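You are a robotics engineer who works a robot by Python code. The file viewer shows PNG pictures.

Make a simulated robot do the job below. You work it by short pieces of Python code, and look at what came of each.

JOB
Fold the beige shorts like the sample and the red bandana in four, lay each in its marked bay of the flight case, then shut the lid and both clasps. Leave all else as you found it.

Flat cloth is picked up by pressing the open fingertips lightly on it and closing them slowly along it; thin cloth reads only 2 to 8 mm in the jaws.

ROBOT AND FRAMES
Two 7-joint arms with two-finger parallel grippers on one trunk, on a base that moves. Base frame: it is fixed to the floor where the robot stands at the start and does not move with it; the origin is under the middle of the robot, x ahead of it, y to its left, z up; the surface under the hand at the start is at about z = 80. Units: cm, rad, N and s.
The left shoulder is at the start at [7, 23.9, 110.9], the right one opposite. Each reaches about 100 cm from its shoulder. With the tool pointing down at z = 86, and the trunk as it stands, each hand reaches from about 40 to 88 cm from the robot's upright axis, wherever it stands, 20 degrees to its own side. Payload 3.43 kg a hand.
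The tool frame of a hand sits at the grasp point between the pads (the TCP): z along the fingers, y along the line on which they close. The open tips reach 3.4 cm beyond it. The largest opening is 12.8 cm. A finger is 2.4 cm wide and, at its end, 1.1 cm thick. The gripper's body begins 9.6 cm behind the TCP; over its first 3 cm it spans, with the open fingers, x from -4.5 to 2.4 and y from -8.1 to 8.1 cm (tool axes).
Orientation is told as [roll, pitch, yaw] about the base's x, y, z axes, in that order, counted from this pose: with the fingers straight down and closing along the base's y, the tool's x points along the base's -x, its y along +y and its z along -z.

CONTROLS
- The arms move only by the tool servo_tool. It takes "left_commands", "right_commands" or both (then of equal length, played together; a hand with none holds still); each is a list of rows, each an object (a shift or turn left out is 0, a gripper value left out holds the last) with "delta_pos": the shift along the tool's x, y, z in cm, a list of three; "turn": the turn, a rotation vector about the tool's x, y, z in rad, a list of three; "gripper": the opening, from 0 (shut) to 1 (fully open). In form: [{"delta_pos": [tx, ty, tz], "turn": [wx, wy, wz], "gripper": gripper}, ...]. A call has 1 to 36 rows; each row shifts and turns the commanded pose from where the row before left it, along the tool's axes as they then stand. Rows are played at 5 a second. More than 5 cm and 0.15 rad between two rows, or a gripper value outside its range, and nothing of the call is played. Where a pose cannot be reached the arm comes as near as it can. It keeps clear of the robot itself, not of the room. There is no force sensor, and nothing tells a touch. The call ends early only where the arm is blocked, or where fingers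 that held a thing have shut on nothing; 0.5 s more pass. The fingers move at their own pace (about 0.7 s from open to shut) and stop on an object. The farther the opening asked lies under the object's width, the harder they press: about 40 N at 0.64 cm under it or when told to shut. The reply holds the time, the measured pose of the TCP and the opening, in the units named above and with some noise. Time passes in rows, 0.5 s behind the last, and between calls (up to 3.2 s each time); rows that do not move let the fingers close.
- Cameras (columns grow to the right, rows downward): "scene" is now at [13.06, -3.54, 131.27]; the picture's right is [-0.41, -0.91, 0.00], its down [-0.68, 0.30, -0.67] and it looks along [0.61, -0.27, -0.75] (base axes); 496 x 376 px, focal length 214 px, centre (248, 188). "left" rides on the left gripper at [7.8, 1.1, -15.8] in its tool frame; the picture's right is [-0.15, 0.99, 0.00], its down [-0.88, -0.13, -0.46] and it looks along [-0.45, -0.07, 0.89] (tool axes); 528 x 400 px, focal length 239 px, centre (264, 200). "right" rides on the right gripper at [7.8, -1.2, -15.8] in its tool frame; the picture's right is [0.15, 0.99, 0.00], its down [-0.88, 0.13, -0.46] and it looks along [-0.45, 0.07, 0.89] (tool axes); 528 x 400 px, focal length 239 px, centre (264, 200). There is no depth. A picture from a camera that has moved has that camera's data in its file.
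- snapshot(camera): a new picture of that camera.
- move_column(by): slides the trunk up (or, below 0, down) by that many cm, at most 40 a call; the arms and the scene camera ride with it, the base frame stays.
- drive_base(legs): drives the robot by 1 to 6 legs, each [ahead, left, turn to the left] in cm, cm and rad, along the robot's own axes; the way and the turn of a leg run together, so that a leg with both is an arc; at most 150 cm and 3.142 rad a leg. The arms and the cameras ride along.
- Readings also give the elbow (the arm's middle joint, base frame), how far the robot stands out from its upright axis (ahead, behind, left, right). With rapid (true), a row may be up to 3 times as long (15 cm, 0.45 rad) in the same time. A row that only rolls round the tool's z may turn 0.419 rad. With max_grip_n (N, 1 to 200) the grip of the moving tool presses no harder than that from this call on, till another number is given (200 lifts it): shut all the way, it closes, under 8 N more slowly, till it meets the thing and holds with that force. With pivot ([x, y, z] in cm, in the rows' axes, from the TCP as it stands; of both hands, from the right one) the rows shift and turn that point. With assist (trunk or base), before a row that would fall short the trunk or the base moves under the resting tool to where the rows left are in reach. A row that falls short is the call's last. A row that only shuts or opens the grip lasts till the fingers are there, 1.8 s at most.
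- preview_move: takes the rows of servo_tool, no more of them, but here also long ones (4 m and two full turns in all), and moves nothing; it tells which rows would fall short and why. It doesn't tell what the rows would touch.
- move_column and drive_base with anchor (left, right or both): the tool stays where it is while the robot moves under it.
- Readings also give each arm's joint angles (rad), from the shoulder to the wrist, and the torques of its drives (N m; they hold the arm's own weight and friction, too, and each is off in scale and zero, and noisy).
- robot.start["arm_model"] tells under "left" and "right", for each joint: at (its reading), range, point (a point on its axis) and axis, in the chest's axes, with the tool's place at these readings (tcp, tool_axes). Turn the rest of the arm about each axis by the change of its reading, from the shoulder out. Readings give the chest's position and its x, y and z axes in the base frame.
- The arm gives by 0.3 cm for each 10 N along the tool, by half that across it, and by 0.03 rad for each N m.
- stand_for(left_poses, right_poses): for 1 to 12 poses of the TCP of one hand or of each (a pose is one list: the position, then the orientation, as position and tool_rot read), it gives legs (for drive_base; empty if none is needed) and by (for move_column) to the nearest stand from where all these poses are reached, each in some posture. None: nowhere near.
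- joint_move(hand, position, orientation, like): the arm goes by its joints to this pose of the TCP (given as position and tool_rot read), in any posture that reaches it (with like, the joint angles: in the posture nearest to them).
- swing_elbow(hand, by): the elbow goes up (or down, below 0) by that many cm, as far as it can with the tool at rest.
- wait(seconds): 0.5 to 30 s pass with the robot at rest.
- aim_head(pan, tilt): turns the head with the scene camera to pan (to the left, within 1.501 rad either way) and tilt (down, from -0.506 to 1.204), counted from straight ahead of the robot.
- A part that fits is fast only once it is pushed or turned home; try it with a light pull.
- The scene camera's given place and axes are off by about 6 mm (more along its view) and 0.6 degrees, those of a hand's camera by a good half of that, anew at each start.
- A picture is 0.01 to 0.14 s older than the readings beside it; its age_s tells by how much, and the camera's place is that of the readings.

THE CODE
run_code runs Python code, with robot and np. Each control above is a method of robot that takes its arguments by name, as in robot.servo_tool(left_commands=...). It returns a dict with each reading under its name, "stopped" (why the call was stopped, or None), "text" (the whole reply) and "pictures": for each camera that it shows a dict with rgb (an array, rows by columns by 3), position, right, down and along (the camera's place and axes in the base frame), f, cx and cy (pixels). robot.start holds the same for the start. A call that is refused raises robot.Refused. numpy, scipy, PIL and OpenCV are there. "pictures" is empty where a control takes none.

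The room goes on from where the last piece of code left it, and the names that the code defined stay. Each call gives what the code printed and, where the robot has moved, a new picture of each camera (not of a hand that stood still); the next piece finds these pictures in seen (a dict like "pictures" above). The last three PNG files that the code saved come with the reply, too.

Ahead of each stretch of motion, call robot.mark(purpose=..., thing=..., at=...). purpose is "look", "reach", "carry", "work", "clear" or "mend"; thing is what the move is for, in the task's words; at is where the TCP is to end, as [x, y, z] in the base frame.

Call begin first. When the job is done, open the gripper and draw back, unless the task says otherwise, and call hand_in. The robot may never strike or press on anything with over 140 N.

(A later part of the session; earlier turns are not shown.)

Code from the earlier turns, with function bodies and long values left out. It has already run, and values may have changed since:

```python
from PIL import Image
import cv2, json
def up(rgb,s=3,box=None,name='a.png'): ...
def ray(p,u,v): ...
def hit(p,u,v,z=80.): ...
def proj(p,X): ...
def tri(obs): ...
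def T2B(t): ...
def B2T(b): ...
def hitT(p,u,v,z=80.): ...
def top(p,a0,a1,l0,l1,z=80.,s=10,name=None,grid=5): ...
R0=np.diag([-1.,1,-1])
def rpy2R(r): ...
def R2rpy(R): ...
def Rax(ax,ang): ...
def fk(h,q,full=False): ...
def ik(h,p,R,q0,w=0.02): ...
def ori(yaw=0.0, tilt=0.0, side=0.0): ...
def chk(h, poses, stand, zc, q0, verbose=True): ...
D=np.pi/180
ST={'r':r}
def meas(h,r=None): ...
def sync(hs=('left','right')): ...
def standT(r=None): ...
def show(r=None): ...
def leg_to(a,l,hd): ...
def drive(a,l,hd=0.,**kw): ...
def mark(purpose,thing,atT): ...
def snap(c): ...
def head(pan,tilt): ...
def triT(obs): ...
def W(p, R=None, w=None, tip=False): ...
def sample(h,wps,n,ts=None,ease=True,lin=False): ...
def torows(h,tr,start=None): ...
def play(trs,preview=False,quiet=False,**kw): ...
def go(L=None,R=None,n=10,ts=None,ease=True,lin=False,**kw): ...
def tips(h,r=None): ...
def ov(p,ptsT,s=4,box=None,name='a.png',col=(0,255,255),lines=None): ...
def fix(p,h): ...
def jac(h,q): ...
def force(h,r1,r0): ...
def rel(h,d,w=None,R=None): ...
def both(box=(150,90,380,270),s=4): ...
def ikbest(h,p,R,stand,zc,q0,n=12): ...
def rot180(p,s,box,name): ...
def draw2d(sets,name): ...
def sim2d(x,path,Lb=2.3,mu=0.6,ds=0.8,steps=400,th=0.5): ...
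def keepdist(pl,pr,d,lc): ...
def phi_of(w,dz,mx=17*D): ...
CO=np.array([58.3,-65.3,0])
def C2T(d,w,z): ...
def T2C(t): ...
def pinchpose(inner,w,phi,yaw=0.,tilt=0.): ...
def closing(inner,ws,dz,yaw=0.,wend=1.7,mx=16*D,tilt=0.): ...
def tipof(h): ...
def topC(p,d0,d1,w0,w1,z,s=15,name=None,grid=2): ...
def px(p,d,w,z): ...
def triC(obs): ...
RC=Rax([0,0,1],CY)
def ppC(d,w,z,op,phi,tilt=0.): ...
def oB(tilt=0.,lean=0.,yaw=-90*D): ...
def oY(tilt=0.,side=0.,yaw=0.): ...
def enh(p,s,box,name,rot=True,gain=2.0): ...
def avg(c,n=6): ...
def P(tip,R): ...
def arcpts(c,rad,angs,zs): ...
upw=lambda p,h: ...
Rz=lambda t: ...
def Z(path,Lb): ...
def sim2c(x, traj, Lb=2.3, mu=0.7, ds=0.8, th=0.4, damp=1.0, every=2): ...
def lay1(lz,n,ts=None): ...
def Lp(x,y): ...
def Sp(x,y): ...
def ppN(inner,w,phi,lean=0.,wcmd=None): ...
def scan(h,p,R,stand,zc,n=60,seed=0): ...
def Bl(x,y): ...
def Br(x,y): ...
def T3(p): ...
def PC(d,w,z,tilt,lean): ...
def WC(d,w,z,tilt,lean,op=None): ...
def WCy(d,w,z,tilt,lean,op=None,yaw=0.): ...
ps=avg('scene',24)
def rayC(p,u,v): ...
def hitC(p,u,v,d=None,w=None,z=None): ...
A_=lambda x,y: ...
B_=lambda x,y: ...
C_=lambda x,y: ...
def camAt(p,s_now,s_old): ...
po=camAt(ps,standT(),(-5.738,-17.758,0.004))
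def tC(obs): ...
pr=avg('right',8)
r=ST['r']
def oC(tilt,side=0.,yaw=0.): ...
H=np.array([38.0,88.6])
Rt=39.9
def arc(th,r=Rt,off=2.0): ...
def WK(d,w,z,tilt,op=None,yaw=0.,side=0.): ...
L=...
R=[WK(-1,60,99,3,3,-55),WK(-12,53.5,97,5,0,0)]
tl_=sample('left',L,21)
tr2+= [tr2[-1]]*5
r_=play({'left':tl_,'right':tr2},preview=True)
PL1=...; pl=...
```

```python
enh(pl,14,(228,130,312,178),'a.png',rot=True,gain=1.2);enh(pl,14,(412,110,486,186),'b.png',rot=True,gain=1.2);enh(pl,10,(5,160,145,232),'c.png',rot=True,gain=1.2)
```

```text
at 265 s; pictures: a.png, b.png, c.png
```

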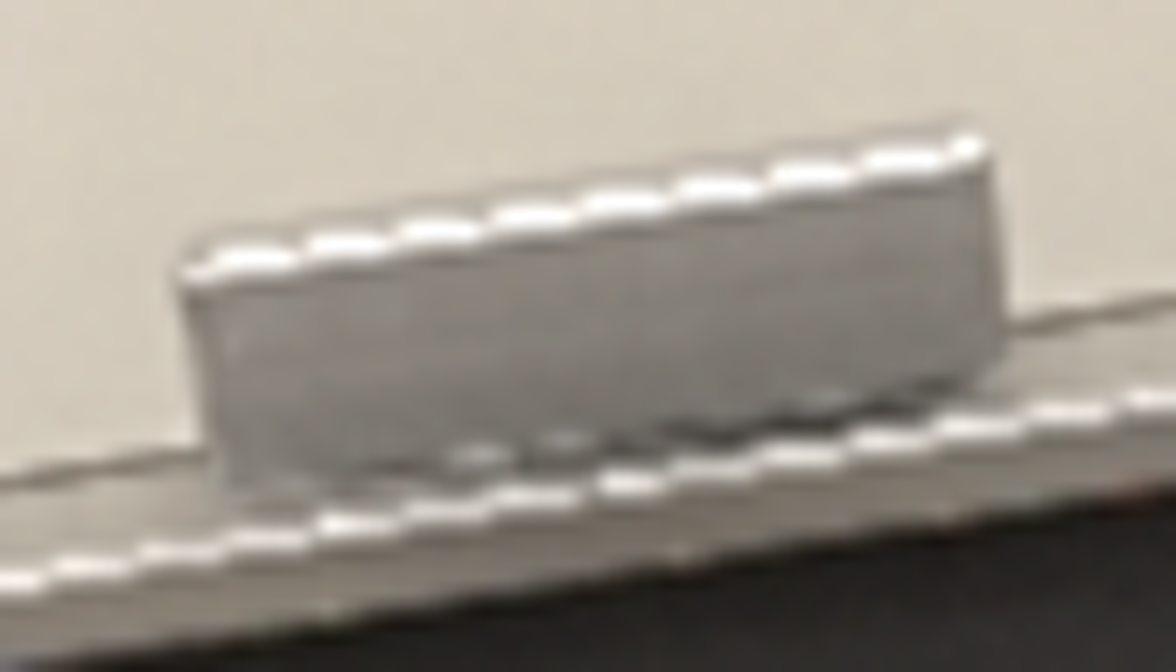

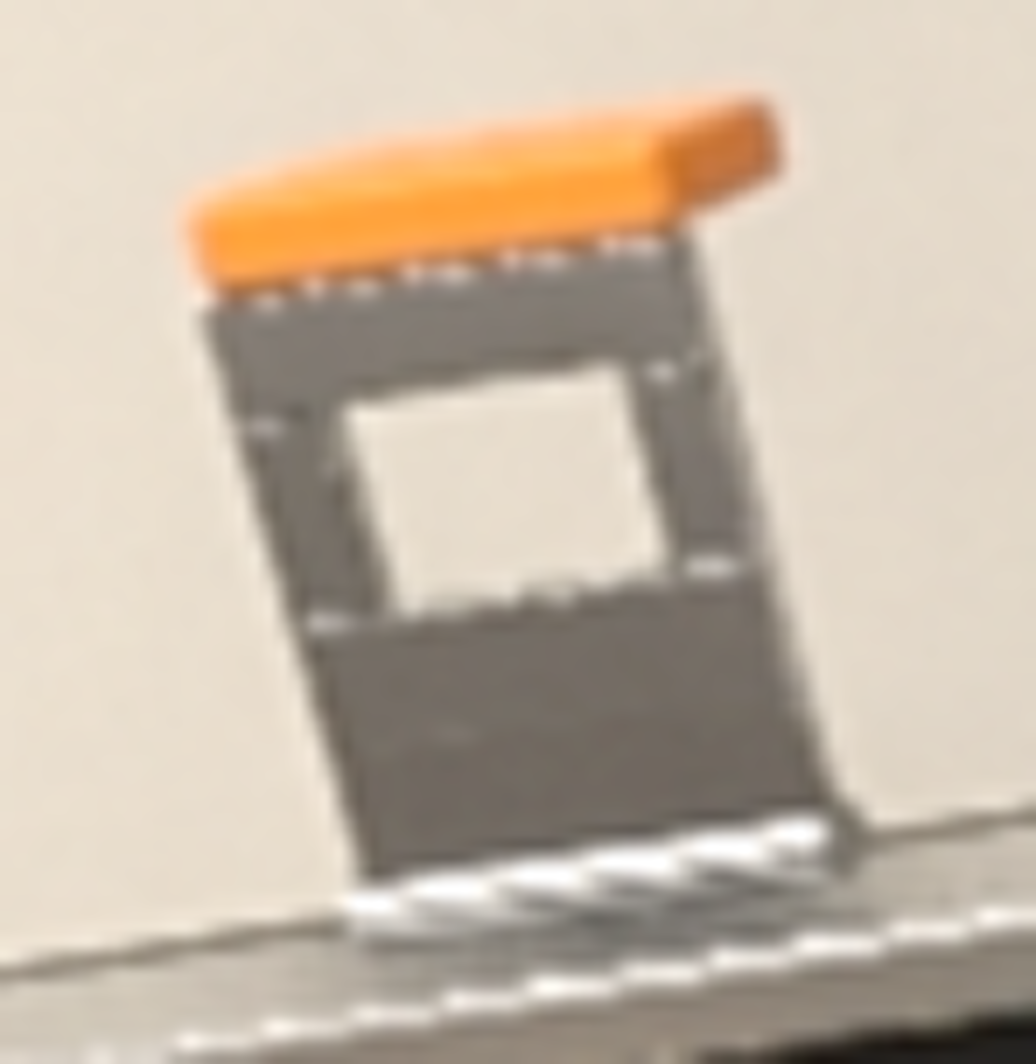

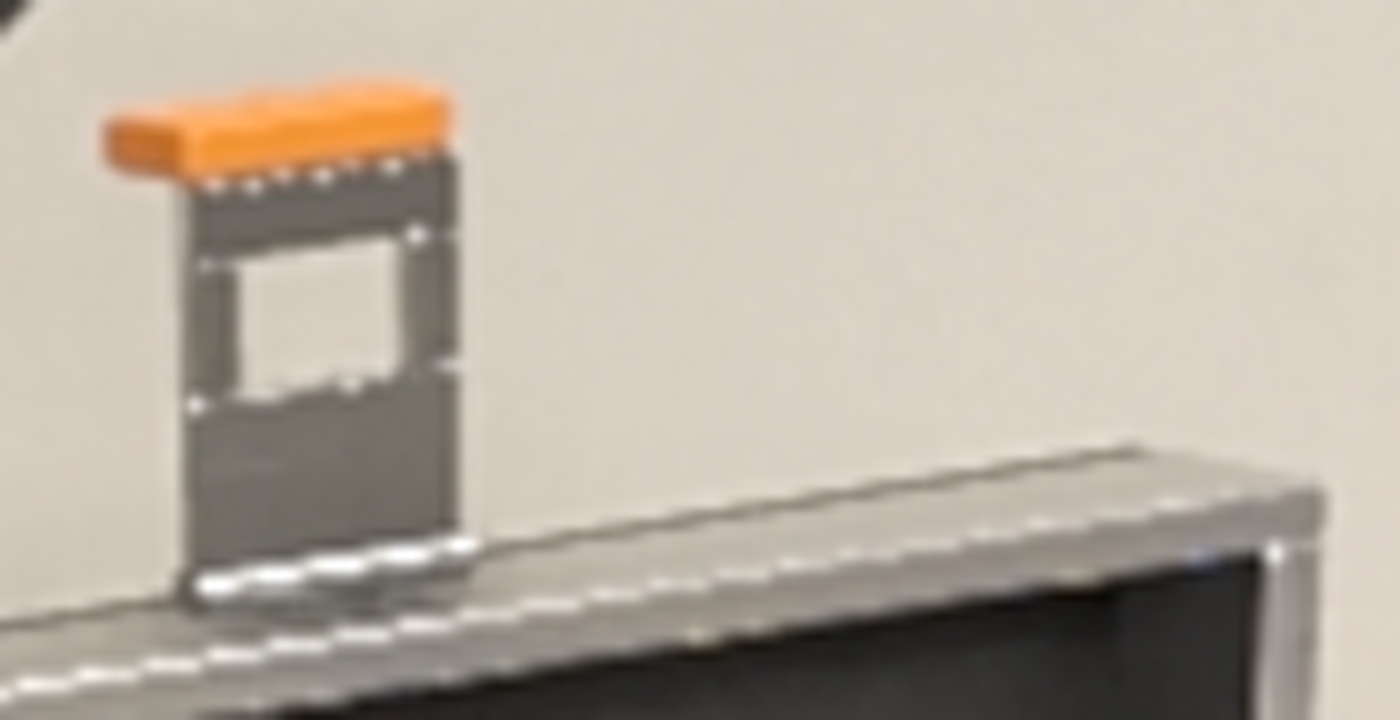

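```python
a_=lambda x,y:(312-x/14-.5,178-y/14-.5);b_=lambda x,y:(486-x/14-.5,186-y/14-.5);c_=lambda x,y:(145-x/10-.5,232-y/10-.5)
for nm,p in(('raw',pl),('fix',fix(pl,'left'))):
    print(nm,rayC(p,264,200)[0])
    for d in(47,48,49):
        print(' d',d,'hinge L',hitC(p,*b_(595,880),d=d),'R',hitC(p,*c_(330,572),d=d),'tab top',hitC(p,*a_(180,268),d=d),hitC(p,*a_(988,143),d=d),'tab base',hitC(p,*a_(225,505),d=d),hitC(p,*a_(1005,372),d=d))
    print(' corner',hitC(p,*c_(1322,487),w=65.45),'back',hitC(p,*c_(1135,448),w=65.45),'rim mid',[hitC(p,*a_(620,485),d=d) for d in(45.5,46.5)])
    print(' L plate inner edge w=14.65: base',hitC(p,*b_(818,800),w=14.65),'win lo',hitC(p,*b_(750,562),w=14.65),'win hi',hitC(p,*b_(705,355),w=14.65),'top',hitC(p,*b_(680,228),w=14.65),'lip',hitC(p,*b_(655,140),w=14.65),hitC(p,*b_(768,97),w=14.65),hitC(p,*b_(785,172),w=14.65))
    print(' R plate inner edge w=51.1: base',hitC(p,*c_(192,565),w=51.1),'win lo',hitC(p,*c_(190,405),w=51.1),'win hi',hitC(p,*c_(188,265),w=51.1),'top',hitC(p,*c_(186,183),w=51.1),'lip',hitC(p,*c_(182,122),w=51.1),hitC(p,*c_(103,120),w=51.1),hitC(p,*c_(105,167),w=51.1))
# case hinge from the picture taken above the bay
```

```text
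raw [ 22.8502419   31.94275503 141.97      ]
 d 47 hinge L [ 47.    12.63 126.04] R [ 47.    52.15 126.39] tab top [ 47.    29.23 127.94] [ 47.    35.97 128.02] tab base [ 47.    29.26 125.62] [ 47.    35.98 125.78]
 d 48 hinge L [ 48.    11.83 125.39] R [ 48.    52.98 125.75] tab top [ 48.    29.12 127.36] [ 48.    36.14 127.44] tab base [ 48.    29.15 124.94] [ 48.    36.14 125.11]
 d 49 hinge L [ 49.    11.03 124.73] R [ 49.    53.82 125.1 ] tab top [ 49.    29.01 126.78] [ 49.    36.31 126.86] tab base [ 49.    29.04 124.26] [ 49.    36.31 124.44]
 corner [ 46.76  65.45 125.64] back [ 48.99  65.45 125.19] rim mid [array([ 45.5 ,  32.55, 126.27]), array([ 46.5 ,  32.58, 125.57])]
 L plate inner edge w=14.65: base [ 46.81  14.65 126.6 ] win lo [ 47.15  14.65 128.64] win hi [ 47.57  14.65 130.27] top [ 47.85  14.65 131.24] lip [ 47.97  14.65 131.95] [ 49.38  14.65 131.63] [ 49.24  14.65 131.02]
 R plate inner edge w=51.1: base [ 48.05  51.1  126.12] win lo [ 48.45  51.1  128.19] win hi [ 48.79  51.1  129.96] top [ 49.01  51.1  130.97] lip [ 49.21  51.1  131.71] [ 50.73  51.1  131.29] [ 50.59  51.1  130.69]
fix [ 22.8502419   31.94275503 141.97      ]
 d 47 hinge L [ 47.    12.31 125.85] R [ 47.    51.88 126.18] tab top [ 47.    28.94 127.75] [ 47.    35.69 127.83] tab base [ 47.    28.96 125.41] [ 47.    35.68 125.58]
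 d 48 hinge L [ 48.    11.5  125.19] R [ 48.    52.7  125.53] tab top [ 48.    28.81 127.16] [ 48.    35.84 127.24] tab base [ 48.    28.83 124.73] [ 48.    35.84 124.9 ]
 d 49 hinge L [ 49.    10.69 124.52] R [ 49.    53.53 124.88] tab top [ 49.    28.69 126.57] [ 49.    36.   126.66] tab base [ 49.    28.71 124.04] [ 49.    35.99 124.22]
 corner [ 46.94  65.45 125.3 ] back [ 49.2   65.45 124.82] rim mid [array([ 45.5 ,  32.27, 126.07]), array([ 46.5 ,  32.28, 125.37])]
 L plate inner edge w=14.65: base [ 46.39  14.65 126.69] win lo [ 46.72  14.65 128.69] win hi [ 47.14  14.65 130.3 ] top [ 47.42  14.65 131.26] lip [ 47.54  14.65 131.96] [ 48.91  14.65 131.64] [ 48.76  14.65 131.04]
 R plate inner edge w=51.1: base [ 48.43  51.1  125.66] win lo [ 48.83  51.1  127.78] win hi [ 49.17  51.1  129.58] top [ 49.39  51.1  130.61] lip [ 49.6   51.1  131.35] [ 51.16  51.1  130.91] [ 51.02  51.1  130.3 ]
at 265 s; pictures: none, as the robot has not moved
```

```python
H=np.array([38.25,88.45]);wT=32.4;s0,q0=0.75,0.55
def lidpose(ph,op=None,dr=0.,tilt=None):
    r=np.interp(ph,[1.8,103.43],[39.47,39.57])+dr
    t=np.interp(ph,[1.8,25,45,65,85,103.43],[64,56,47,42,41,42]) if tilt is None else tilt
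    pv=H+r*np.array([-np.cos(ph*D),np.sin(ph*D)]);R=oC(t)
    return W(C2T(pv[0],wT,pv[1])+s0*R[:,2]-q0*R[:,0],R,op,tip=True)
r=ST['r']
chk('left',[lidpose(ph)[:2] for ph in(103.43,85,65,45,25,12,1.8)],tuple(standT()),140,r['left_joint angles'])
g=lidpose(103.43,9.0)
trj=sample('left',[g],7)+[lidpose(ph)[:2]+(0.5,) for ph in np.linspace(100,1.8,26)]
r_=play({'left':trj},preview=True)
```

```text
left [107. -93. 129.] err 0.00 [ 1.77  0.06 -1.91  0.71  1.45 -0.95  0.79] elbow [ 61. -80. 147.]
left [ 95. -94. 130.] err 0.00 [ 1.92  0.3  -1.95  1.42  1.25 -1.08  1.29] elbow [ 57. -71. 153.]
left [ 82. -96. 127.] err 0.00 [ 1.95  0.4  -1.95  1.94  1.06 -1.25  1.7 ] elbow [ 56. -66. 154.]
left [ 70. -97. 119.] err 0.00 [ 1.8   0.36 -2.01  2.31  0.74 -1.54  2.11] elbow [ 58. -68. 148.]
left [ 62. -97. 107.] err 0.00 [ 1.48  0.19 -2.25  2.4   0.31 -1.92  2.38] elbow [ 60. -74. 134.]
left [ 59. -98.  98.] err 0.01 [ 0.99  0.34 -2.07  2.26 -0.22 -1.99  1.97] elbow [ 52. -69. 116.]
left [ 58. -98.  91.] err 0.00 [ 0.9   0.31 -2.17  2.06 -0.37 -1.92  2.06] elbow [ 49. -70. 113.]
rows 33 max step 2.79 turn 0.031
every row is in reach
at 265 s; pictures: scene
```

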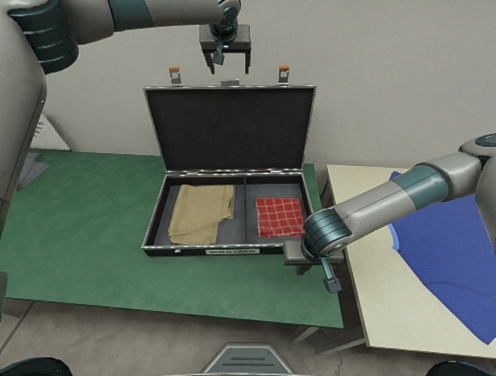

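```python
mark('reach','lid',g[0]);rfree=ST['r']
go([g],None,n=7)
pl=avg('left',8)
im=cv2.resize(np.ascontiguousarray(pl['rgb'][130:240,160:370]),None,fx=7,fy=7,interpolation=cv2.INTER_CUBIC)
Image.fromarray(im[::-1,::-1].copy()).save('l.png')
```

```text
rows 7 max step 1.68 turn 0.000
t 268.0 stopped None stand [ 1.34440e+01 -1.07735e+02  8.00000e-02] chest z 140.11
  left [107.44 -93.22 129.29] tip [109.71 -92.99 126.77] w 8.97   meas-cmd [ 0.12 -0.17  0.01] rot [ 0.004 -0.004 -0.001]
     q [1.778, 0.072, -1.911, 0.735, 1.433, -0.946, 0.817] tau [36.78, 1.46, 5.55, -4.07, -0.44, 0.49, 0.12] elb [ 61. -80. 148.]
  right [  51.37 -119.79  100.35] tip [  51.66 -119.74   96.96] w 0.0   meas-cmd [ 0.09 -0.04 -0.04] rot [0.004 0.001 0.003]
     q [1.435, 0.613, -2.039, 2.457, -2.168, 1.358, -1.206] tau [20.55, 1.97, 7.35, 5.05, 0.03, -0.07, -0.02] elb [  60. -150.  134.]
at 268 s; pictures: scene, left, l.png
```

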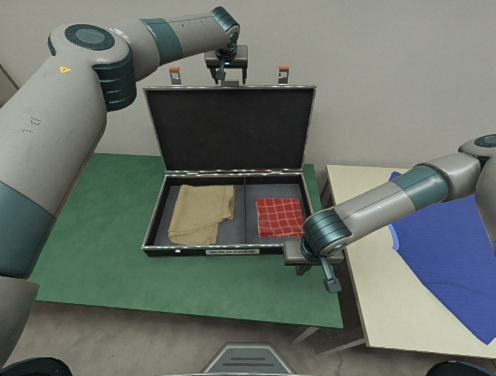

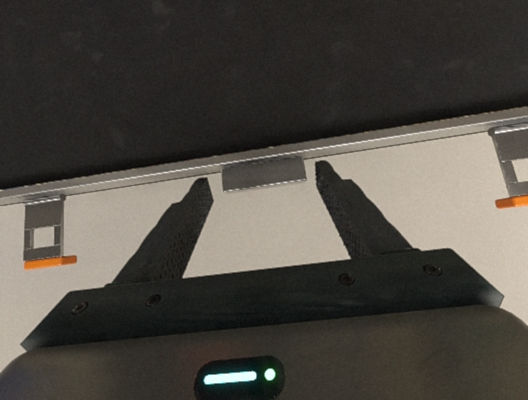

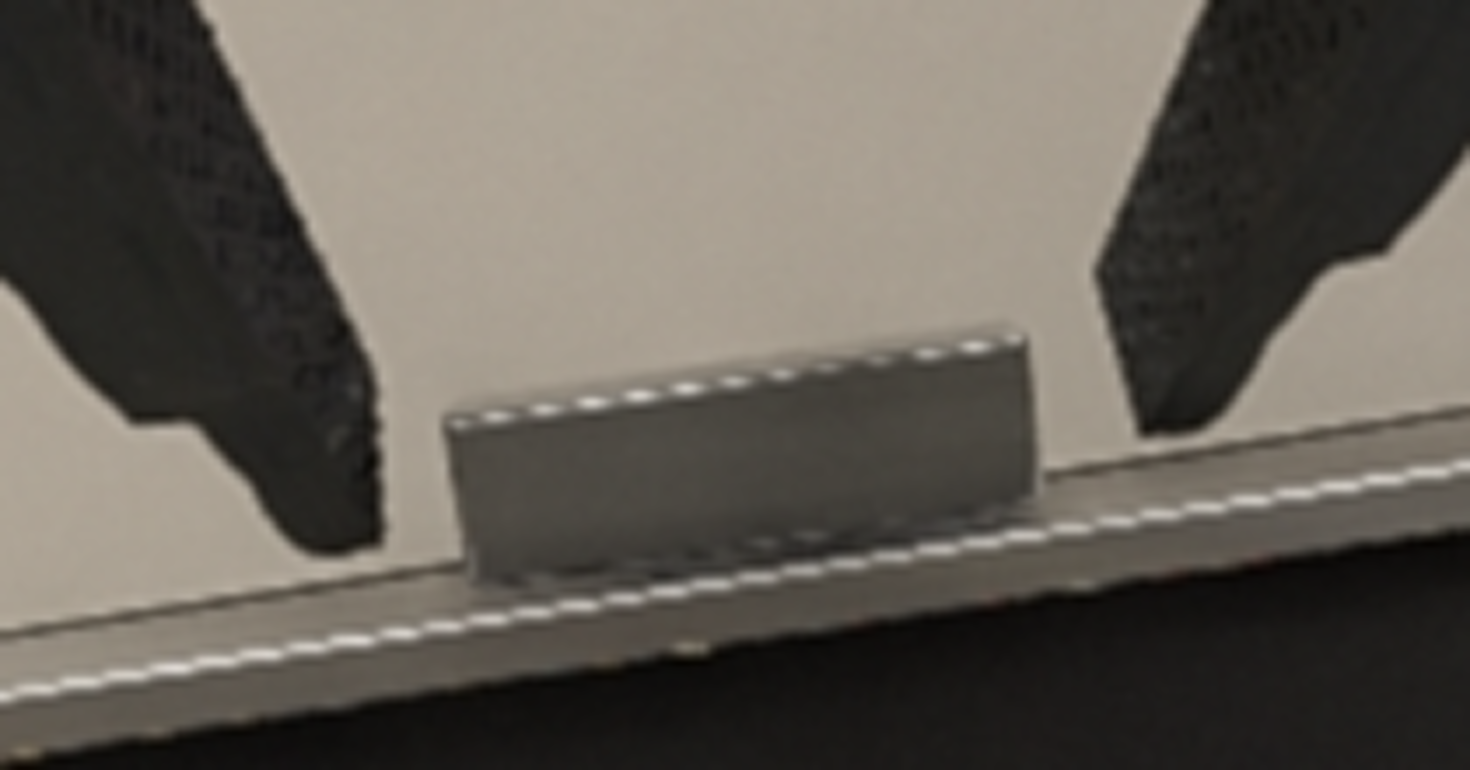

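```python
e_=lambda x,y:(370-x/7-.5,240-y/7-.5)
f1=fix(PL1,'left');f2=fix(pl,'left')
def tC2(obs):
    X,e=tri(obs);t=RC.T@(B2T(X)-CO);t[1]*=-1;return np.round(t,2),np.round(np.array(e),1).tolist()
for nm,a,b in(('top L',a_(180,268),e_(446,422)),('top R',a_(988,143),e_(1027,337)),('base L',a_(225,505),e_(476,585)),('base R',a_(1005,372),e_(1042,505)),('hinge R',c_(330,572),(45,199.5)),('lip R',c_(103,120),(76.5,262.5))):
    print(nm,tC2([(f1,*a),(f2,*b)]))
p,R_=meas('left');tip=p+3.4*R_[:,2]
for sy in(1,-1):
    for sx in(1,-1):
        X=tip+sy*4.49*R_[:,1]+sx*1.2*R_[:,0];u,v=proj(f2,T2B(X));print(sy,sx,T2C(X),np.round(((370-.5-u)*7,(240-.5-v)*7)))
print([hitC(f2,*e_(446,422),d=d) for d in(47,47.5,48)],[hitC(f2,*e_(1027,337),d=d) for d in(47,47.5,48)])
```

```text
top L (array([ 47.2 ,  28.96, 127.64]), [[-0.4, 0.1], [0.5, -0.2]])
top R (array([ 47.02,  35.71, 127.8 ]), [[-0.2, -0.2], [0.3, 0.2]])
base L (array([ 45.28,  29.22, 126.61]), [[-0.4, 0.2], [0.6, -0.2]])
base R (array([ 46.25,  35.59, 126.05]), [[-0.2, -0.3], [0.4, 0.4]])
hinge R (array([ 47.74,  52.46, 125.73]), [[0.2, 0.2], [-0.1, -0.2]])
lip R (array([ 49.9 ,  50.23, 131.42]), [[0.1, 0.0], [-0.0, -0.1]])
1 1 [ 47.6  28.1 126. ] [394. 544.]
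1 -1 [ 49.4  28.1 127.6] [385. 361.]
-1 1 [ 47.6  37.1 125.9] [1127.  440.]
-1 -1 [ 49.3  37.1 127.6] [1081.  268.]
[array([ 47.  ,  29.03, 127.75]), array([ 47.5 ,  28.96, 127.51]), array([ 48.  ,  28.89, 127.28])] [array([ 47.  ,  35.73, 127.78]), array([ 47.5 ,  35.85, 127.55]), array([ 48.  ,  35.98, 127.32])]
at 268 s; pictures: none, as the robot has not moved
```

```python
wT=32.25
g=lidpose(103.43,0.)
mark('work','lid',lidpose(50)[0])
play({'left':[(g[0],g[1],7.6/12.8),(g[0],g[1],0.)]},max_grip_n=30)
def easeu(n,e=0.22):
    u=np.arange(1,n+1)/n;v=1/(1-e)
    return np.where(u<e,v*u*u/(2*e),np.where(u>1-e,1-v*(1-u)**2/(2*e),v*(u-e/2)))
if 6.3<ST['r']['left_width']<7.2:
    trj=[lidpose(103.43+(50-103.43)*u)[:2]+(0.,) for u in easeu(15)]
    play({'left':trj})
    pl=avg('left',6)
    im=cv2.resize(np.ascontiguousarray(pl['rgb'][130:240,160:370]),None,fx=7,fy=7,interpolation=cv2.INTER_CUBIC)
    Image.fromarray(im[::-1,::-1].copy()).save('l.png')
```

```text
rows 2 max step 0.15 turn 0.000
t 269.0 stopped None stand [ 1.34440e+01 -1.07735e+02  8.00000e-02] chest z 140.11
  left [107.34 -93.04 129.28] tip [109.61 -92.81 126.75] w 6.99   meas-cmd [ 0.04 -0.14  0.  ] rot [ 0.004  0.    -0.001]
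     q [1.778, 0.073, -1.909, 0.737, 1.433, -0.949, 0.813] tau [36.7, 0.77, 5.36, -5.36, -0.7, 0.65, 0.15] elb [ 60. -80. 148.]
  right [  51.35 -119.79  100.35] tip [  51.65 -119.74   96.96] w 0.0   meas-cmd [ 0.06 -0.04 -0.04] rot [ 0.004 -0.001  0.003]
     q [1.435, 0.613, -2.039, 2.457, -2.168, 1.358, -1.206] tau [20.64, 1.19, 7.41, 4.73, 0.1, -0.11, -0.07] elb [  60. -150.  134.]
rows 15 max step 3.20 turn 0.020
t 272.5 stopped None stand [ 1.34440e+01 -1.07735e+02  8.00000e-02] chest z 140.01
  left [ 72.55 -96.79 121.09] tip [ 74.98 -96.54 118.72] w 6.99   meas-cmd [-0.17 -0.5   0.12] rot [ 0.002 -0.     0.002]
     q [1.958, 0.34, -2.087, 2.248, 0.848, -1.377, 2.107] tau [26.45, 5.3, 3.7, -3.97, -0.01, -2.79, 0.06] elb [ 56. -69. 154.]
  right [  51.35 -119.9   100.34] tip [  51.65 -119.86   96.95] w 0.0   meas-cmd [ 0.06 -0.16 -0.05] rot [ 0.004 -0.001  0.003]
     q [1.436, 0.611, -2.039, 2.456, -2.162, 1.358, -1.208] tau [20.46, 0.97, 7.44, 4.77, 0.08, -0.13, -0.03] elb [  60. -150.  134.]
at 273 s; pictures: scene, left, l.png
```

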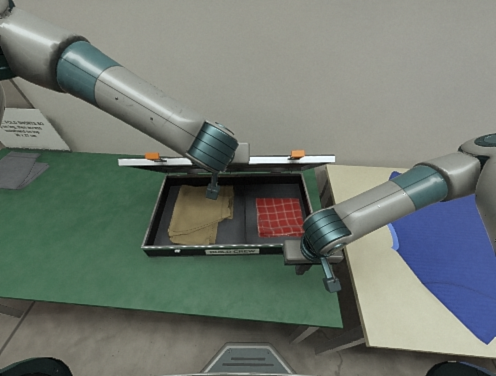

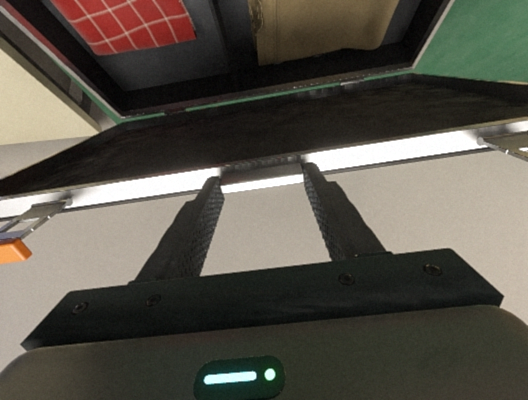

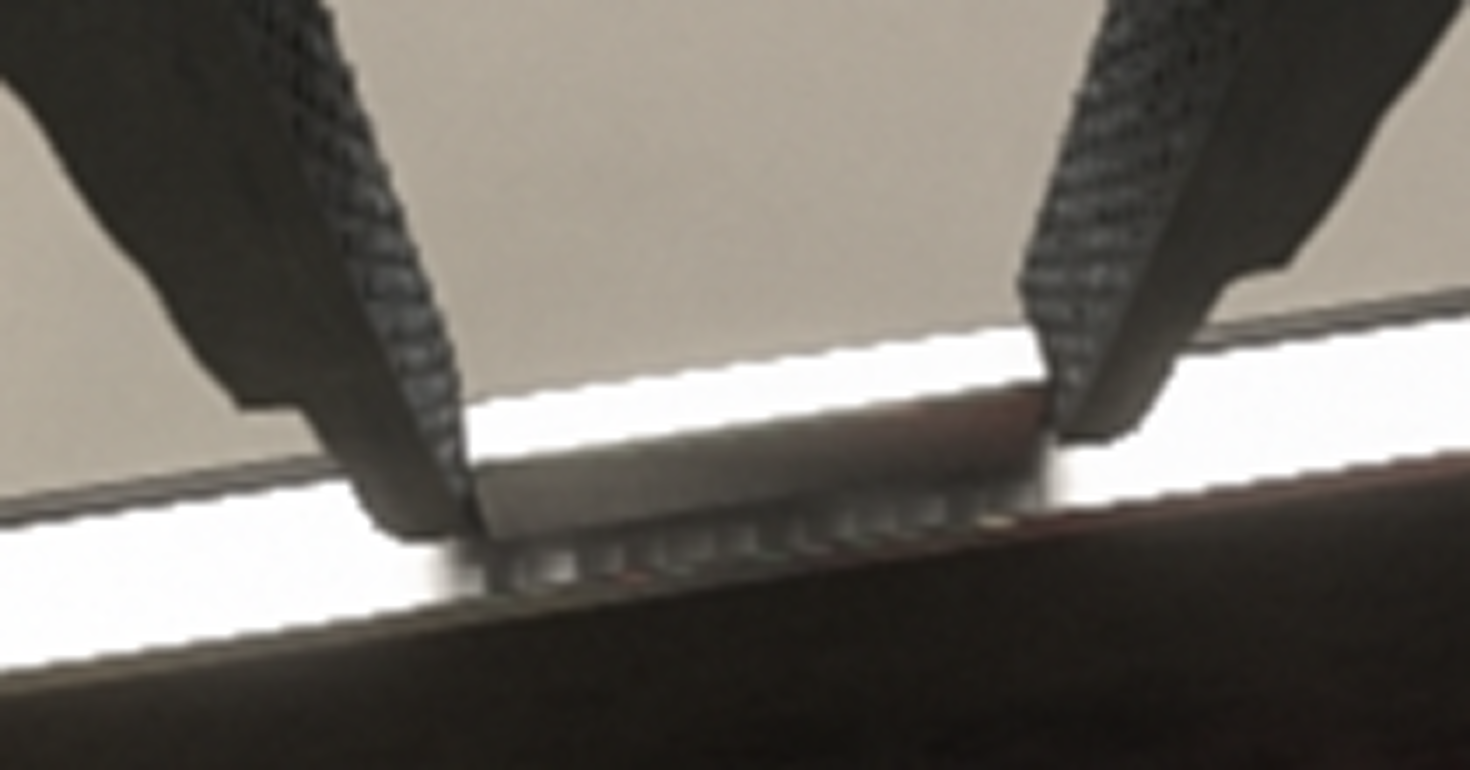

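```python
trj=[]
us=np.r_[easeu(16,0.3)]
for u in us:
    ph=50+(1.8-50)*u;wT=32.25+min(1,u*3)*0.3+0.2*u
    trj.append(lidpose(ph,dr=0.15*min(1,3*u))[:2]+(0.,))
mark('work','lid',trj[-1][0])
r_=play({'left':trj},preview=True)
if 'every row' in r_['text']:
    play({'left':trj})
    pl=avg('left',8);pr=avg('right',8);ps=avg('scene',8)
    up(pl['rgb'][::-1,::-1].copy(),3,None,'l.png');up(pr['rgb'][::-1,::-1].copy(),3,(0,100,528,300),'r.png');enh(ps,6,(125,150,345,280),'s.png',rot=False,gain=1.4)
```

```text
rows 16 max step 3.07 turn 0.034
every row is in reach
rows 16 max step 3.07 turn 0.034
t 276.4 stopped None stand [ 1.34530e+01 -1.07732e+02  8.00000e-02] chest z 140.02
  left [ 57.96 -98.37  91.32] tip [ 60.99 -98.07  89.81] w 6.99   meas-cmd [-0.06 -0.14 -0.03] rot [-0.002  0.005  0.005]
     q [1.159, 0.042, -2.532, 2.065, 0.005, -2.016, 2.546] tau [22.21, -0.12, 4.5, 1.99, -0.51, -1.88, -0.07] elb [ 57. -80. 120.]
  right [  51.39 -119.83  100.34] tip [  51.68 -119.79   96.95] w 0.0   meas-cmd [ 0.1  -0.09 -0.05] rot [0.004 0.001 0.003]
     q [1.435, 0.613, -2.035, 2.456, -2.162, 1.36, -1.21] tau [20.07, 1.43, 7.4, 5.17, -0.02, -0.09, -0.01] elb [  60. -150.  134.]
at 276 s; pictures: scene, left, l.png, r.png, s.png
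```

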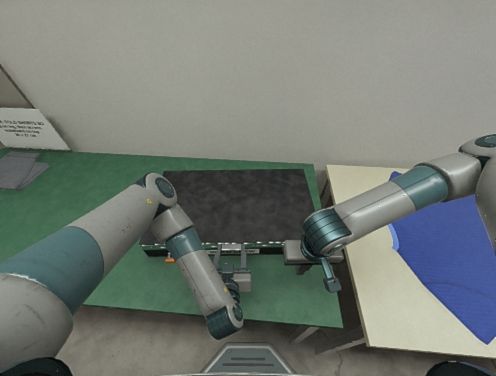

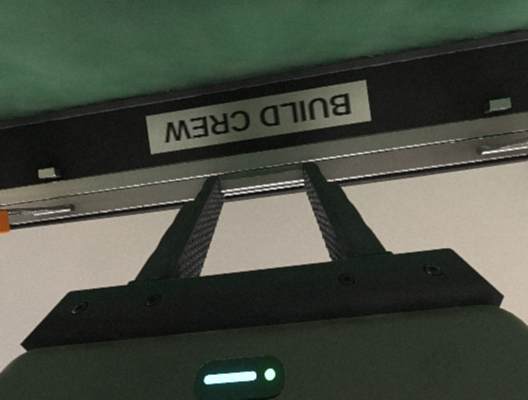

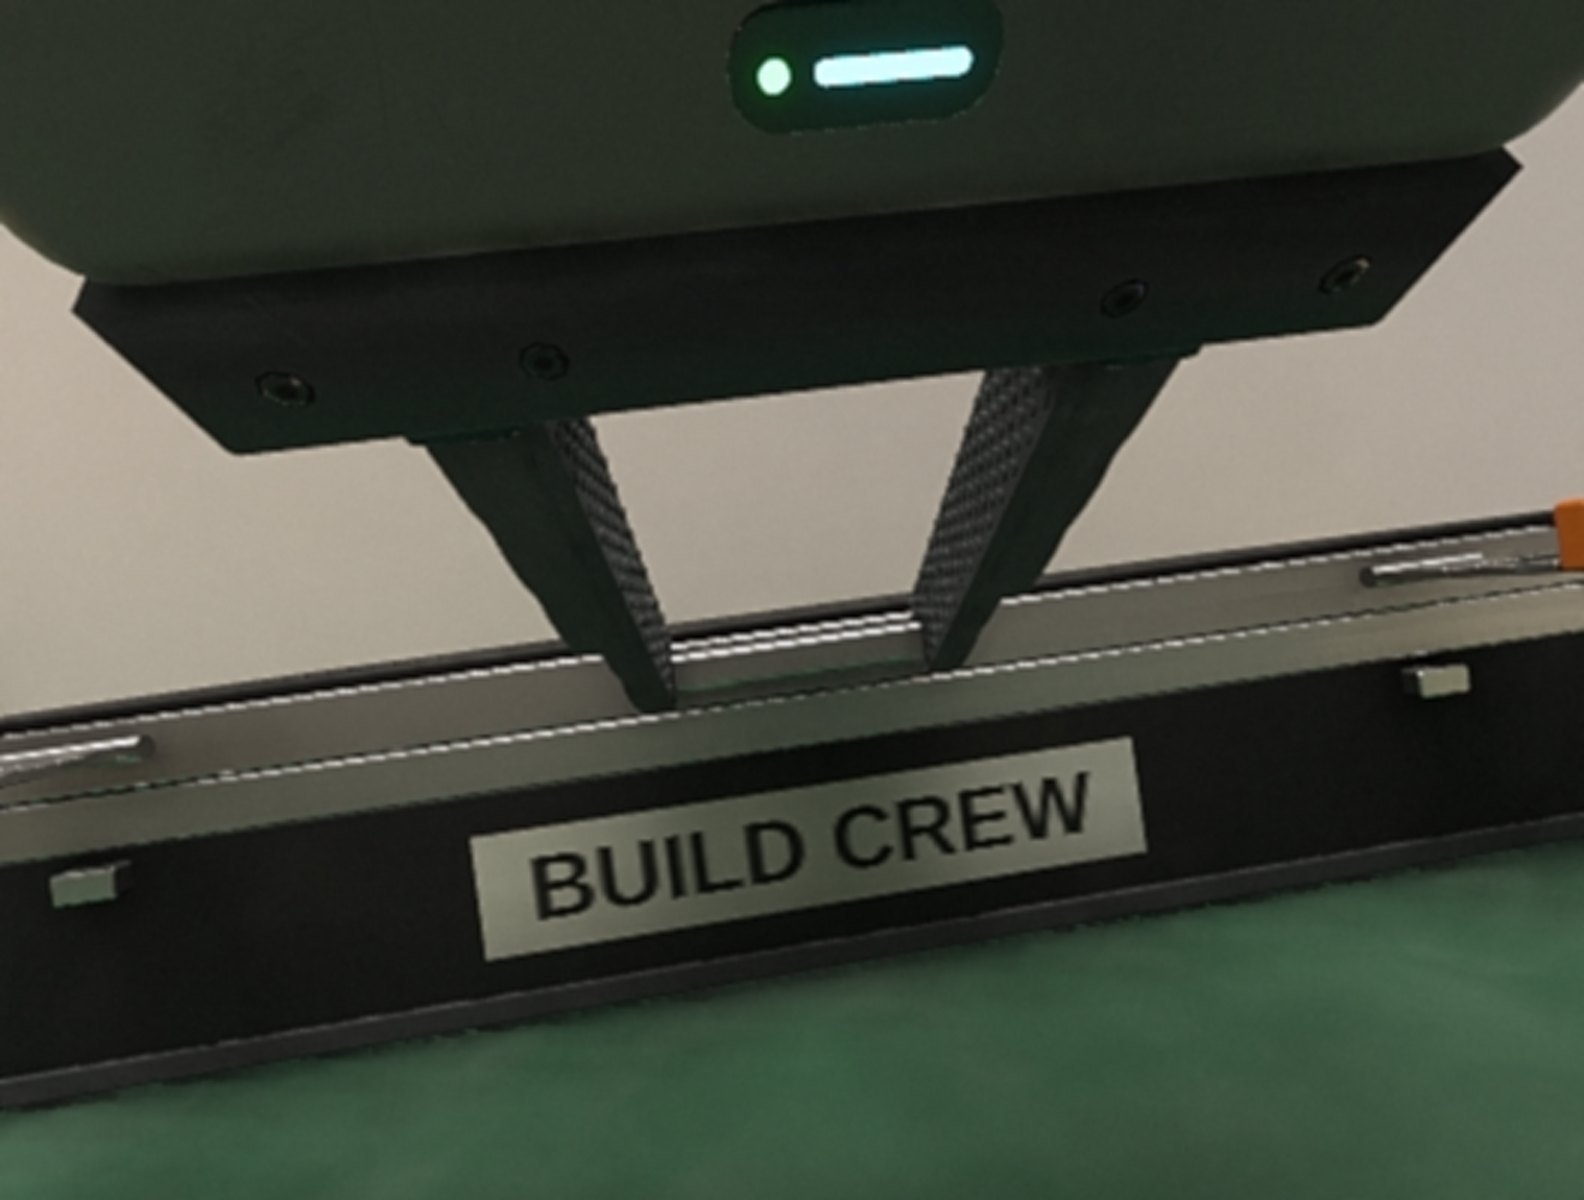

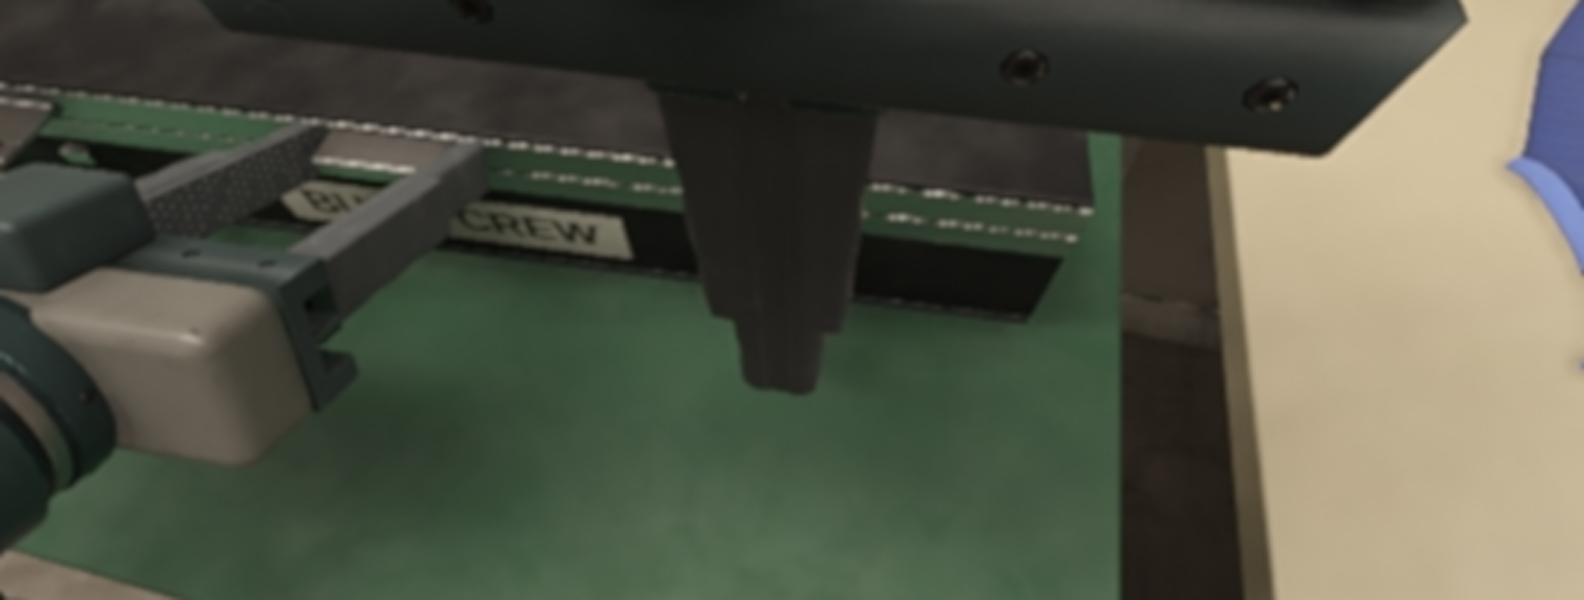

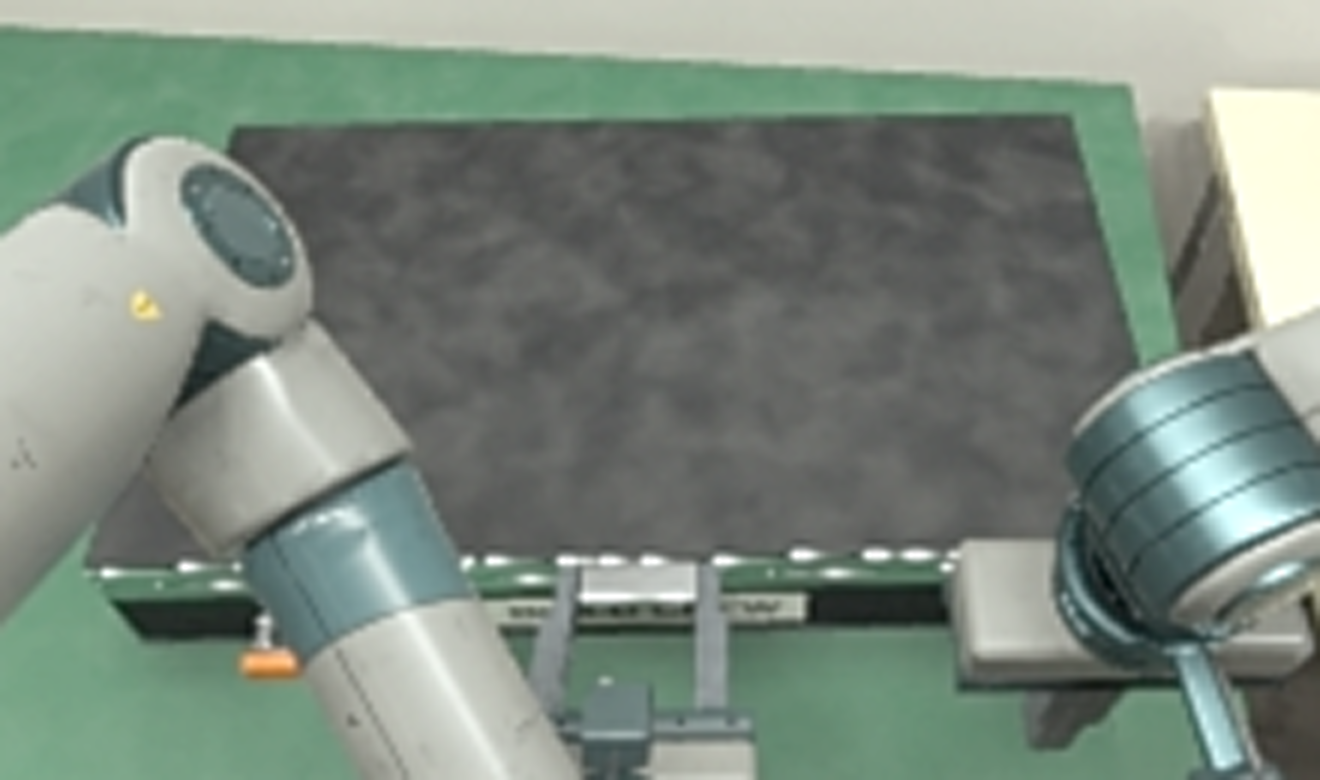

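```python
fl=fix(pl,'left');fr=fix(pr,'right')
l_=lambda x,y:(528-x/3-.5,400-y/3-.5);r__=lambda x,y:(528-x/3-.5,300-y/3-.5)
p,R_=meas('left');t=RC.T@(p+3.4*R_[:,2]-CO);t[1]*=-1;print('left tip',t, 'cam',rayC(fl,264,200)[0],'rcam',rayC(fr,264,200)[0])
for nm,p_ in(('raw',pr),('fix',fr)):
    print(nm,'lid corner',hitC(p_,*r__(1093,211),z=90.8),'part',hitC(p_,*r__(1078,239),z=88.45),'bottom',hitC(p_,*r__(1027,322),z=80),'lid edge mid',hitC(p_,*r__(660,160),z=90.8),hitC(p_,*r__(100,96),z=90.8))
print('label',tC2([(fl,*l_(1133,737)),(fr,*r__(628,215))]),tC2([(fl,*l_(1147,852)),(fr,*r__(633,260))]),'stud L',tC2([(fl,*l_(85,888)),(fr,*r__(72,153))]))
for d in(-0.6,-0.2,0.2):
    print(d,'pins',hitC(fl,*l_(147,745),d=d),hitC(fl,*l_(1368,577),d=d),'studs',hitC(fl,*l_(85,888),d=d),hitC(fl,*l_(1445,681),d=d),'part',hitC(fl,*l_(800,697),d=d),'bottom',hitC(fl,*l_(800,950),d=d))
print('lip R',hitC(fl,*l_(1556,505),w=51.1),hitC(fl,*l_(1562,568),w=51.1),hitC(fl,*l_(1556,505),w=51.4))
enh(pl,12,(0,150,90,240),'a.png',rot=True,gain=2.0);enh(pl,12,(450,85,528,170),'b.png',rot=True,gain=2.0)
```

```text
left tip [-0.52027091 32.87127978 89.81425139] cam [-21.30633635  31.85003093  91.37      ] rcam [-21.32555469  54.80864    115.46      ]
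raw lid corner [ 0.5  65.27 90.8 ] part [ 0.75 65.44 88.45] bottom [ 1.14 65.48 80.  ] lid edge mid [ 0.48 45.67 90.8 ] [ 0.32 17.72 90.8 ]
fix lid corner [8.00e-02 6.56e+01 9.08e+01] part [ 0.31 65.8  88.45] bottom [ 0.65 65.94 80.  ] lid edge mid [4.000e-02 4.618e+01 9.080e+01] [-0.15 18.49 90.8 ]
label (array([ 0.8 , 43.39, 85.48]), [[-2.0, -1.2], [0.8, 1.0]]) (array([ 0.35, 43.16, 81.95]), [[-2.6, -1.7], [0.8, 1.2]]) stud L (array([-0.28, 12.65, 85.99]), [[-0.9, -0.3], [0.6, 0.1]])
-0.6 pins [-0.6  14.91 89.73] [-0.6  50.48 89.75] studs [-0.6  12.87 86.11] [-0.6  52.49 86.28] part [-0.6  32.82 88.54] bottom [-0.6  31.87 81.34]
-0.2 pins [-0.2  14.58 89.69] [-0.2  50.84 89.72] studs [-0.2  12.51 86.01] [-0.2  52.88 86.18] part [-0.2  32.84 88.48] bottom [-0.2  31.87 81.14]
0.2 pins [ 0.2  14.26 89.66] [ 0.2  51.2  89.69] studs [ 0.2  12.14 85.9 ] [ 0.2  53.28 86.08] part [ 0.2  32.86 88.43] bottom [ 0.2  31.87 80.95]
lip R [-5.4  51.1  91.22] [-5.34 51.1  89.7 ] [-5.15 51.4  91.21]
at 276 s; pictures: a.png, b.png
```

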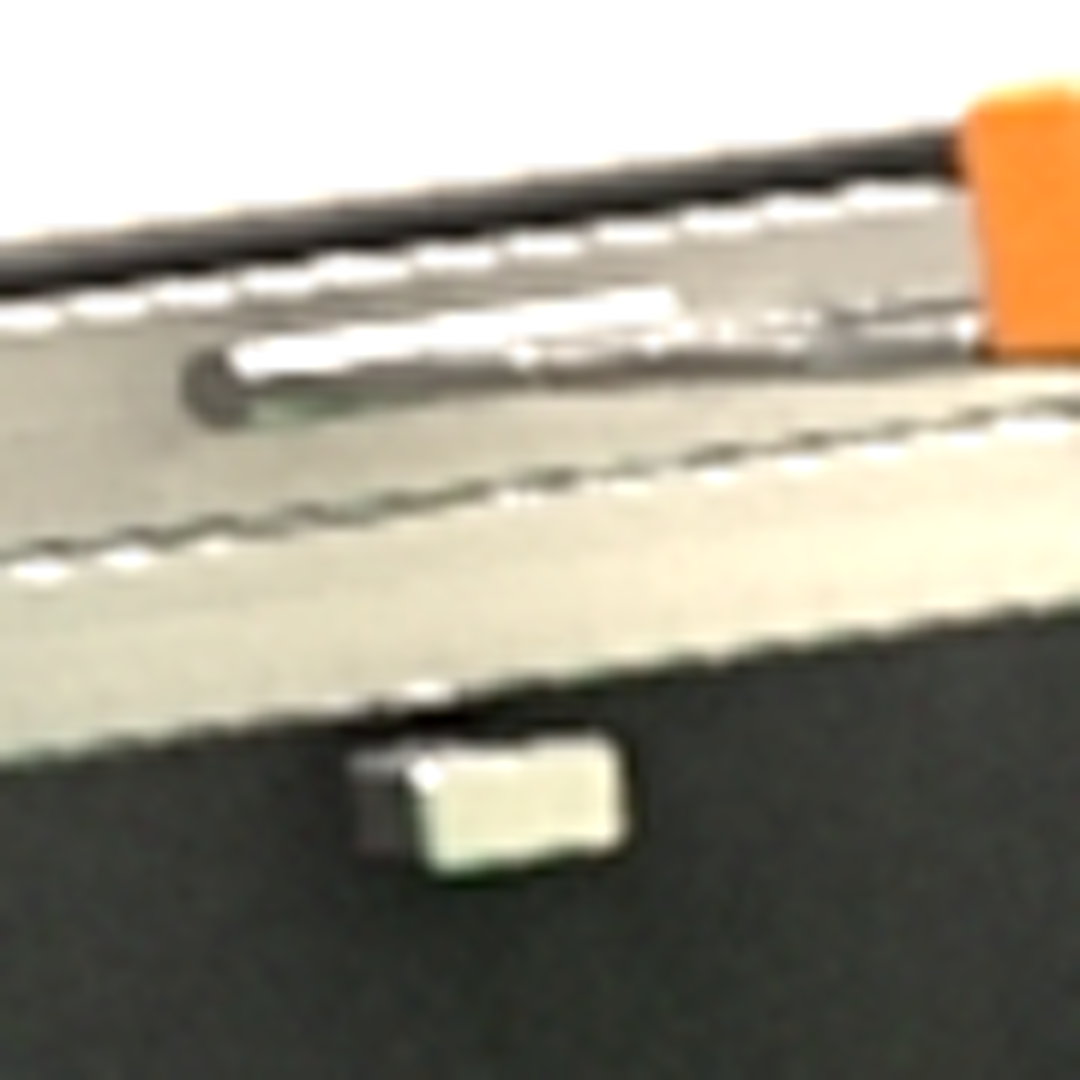

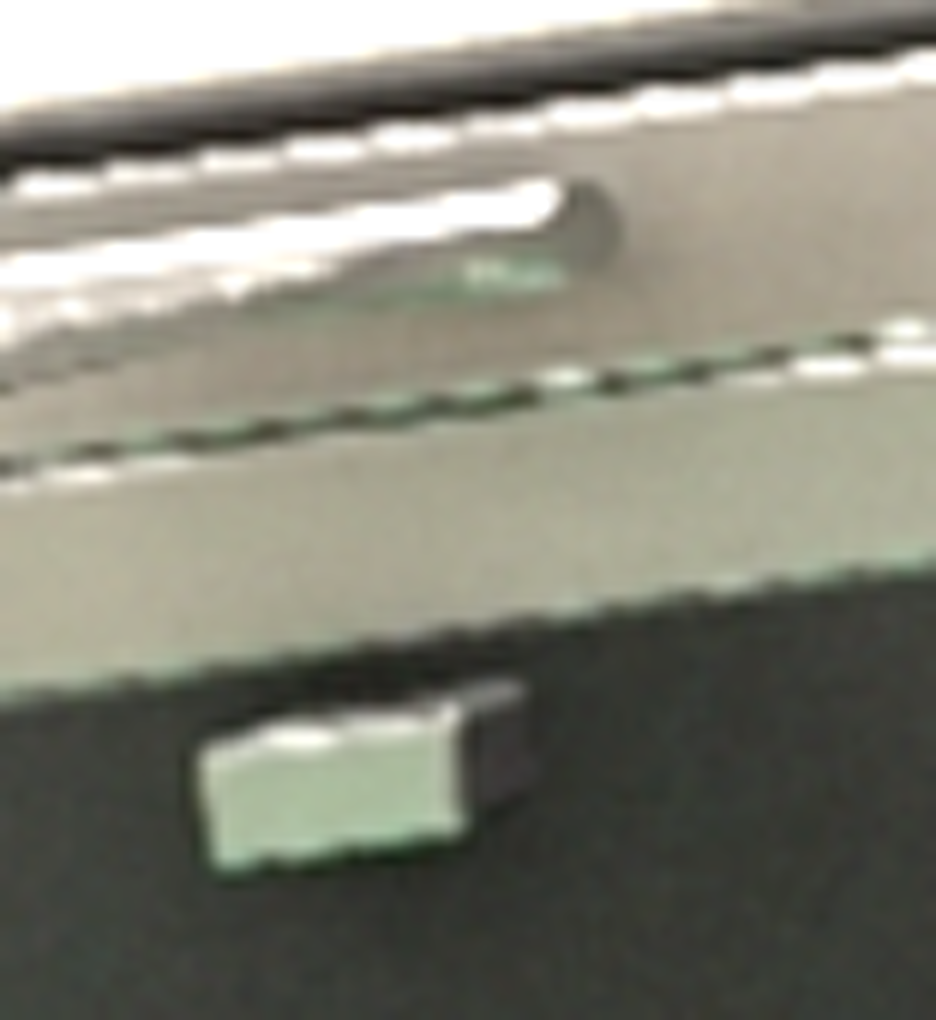

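```python
wR=52.7
R=[WK(-8.5,53,95.5,5,0),WK(-5.9,wR,92.4,5,0),WK(-6.0,wR,89.5,5,0),WK(-6.35,wR,87.2,5,0)]
ts=[3,6,8.6,11]
r_=go(None,R,n=10,ts=ts,preview=True)
if 'every row' in r_['text']:
    rfree=ST['r'];mark('work','clasp',R[-1][0])
    go(None,R,n=10,ts=ts)
    print(force('right',ST['r'],rfree))
    pl=avg('left',6);pr=avg('right',6)
    enh(pl,8,(0,130,130,260),'a.png',rot=True,gain=2.0);enh(pr,6,(190,130,350,260),'b.png',rot=True,gain=1.6)
```

```text
rows 10 max step 2.03 turn 0.000
every row is in reach
rows 10 max step 2.03 turn 0.000
t 278.7 stopped None stand [ 1.34530e+01 -1.07732e+02  8.00000e-02] chest z 139.97
  left [ 57.96 -98.37  91.33] tip [ 60.99 -98.07  89.82] w 6.99   meas-cmd [-0.06 -0.14 -0.02] rot [-0.002  0.007  0.003]
     q [1.161, 0.044, -2.531, 2.065, 0.007, -2.014, 2.545] tau [23.68, 0.43, 3.7, 2.01, -0.55, -1.61, -0.05] elb [ 57. -80. 120.]
  right [  56.92 -118.47   90.53] tip [  57.21 -118.42   87.14] w 0.0   meas-cmd [ 0.09 -0.07 -0.06] rot [0.004 0.001 0.001]
     q [1.307, 0.567, -2.079, 2.142, -2.244, 1.196, -1.374] tau [21.61, 1.51, 7.96, 4.93, -0.04, -0.17, 0.0] elb [  60. -149.  129.]
[-1.1  0.2 -2.2]
at 279 s; pictures: scene, right, a.png, b.png
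```

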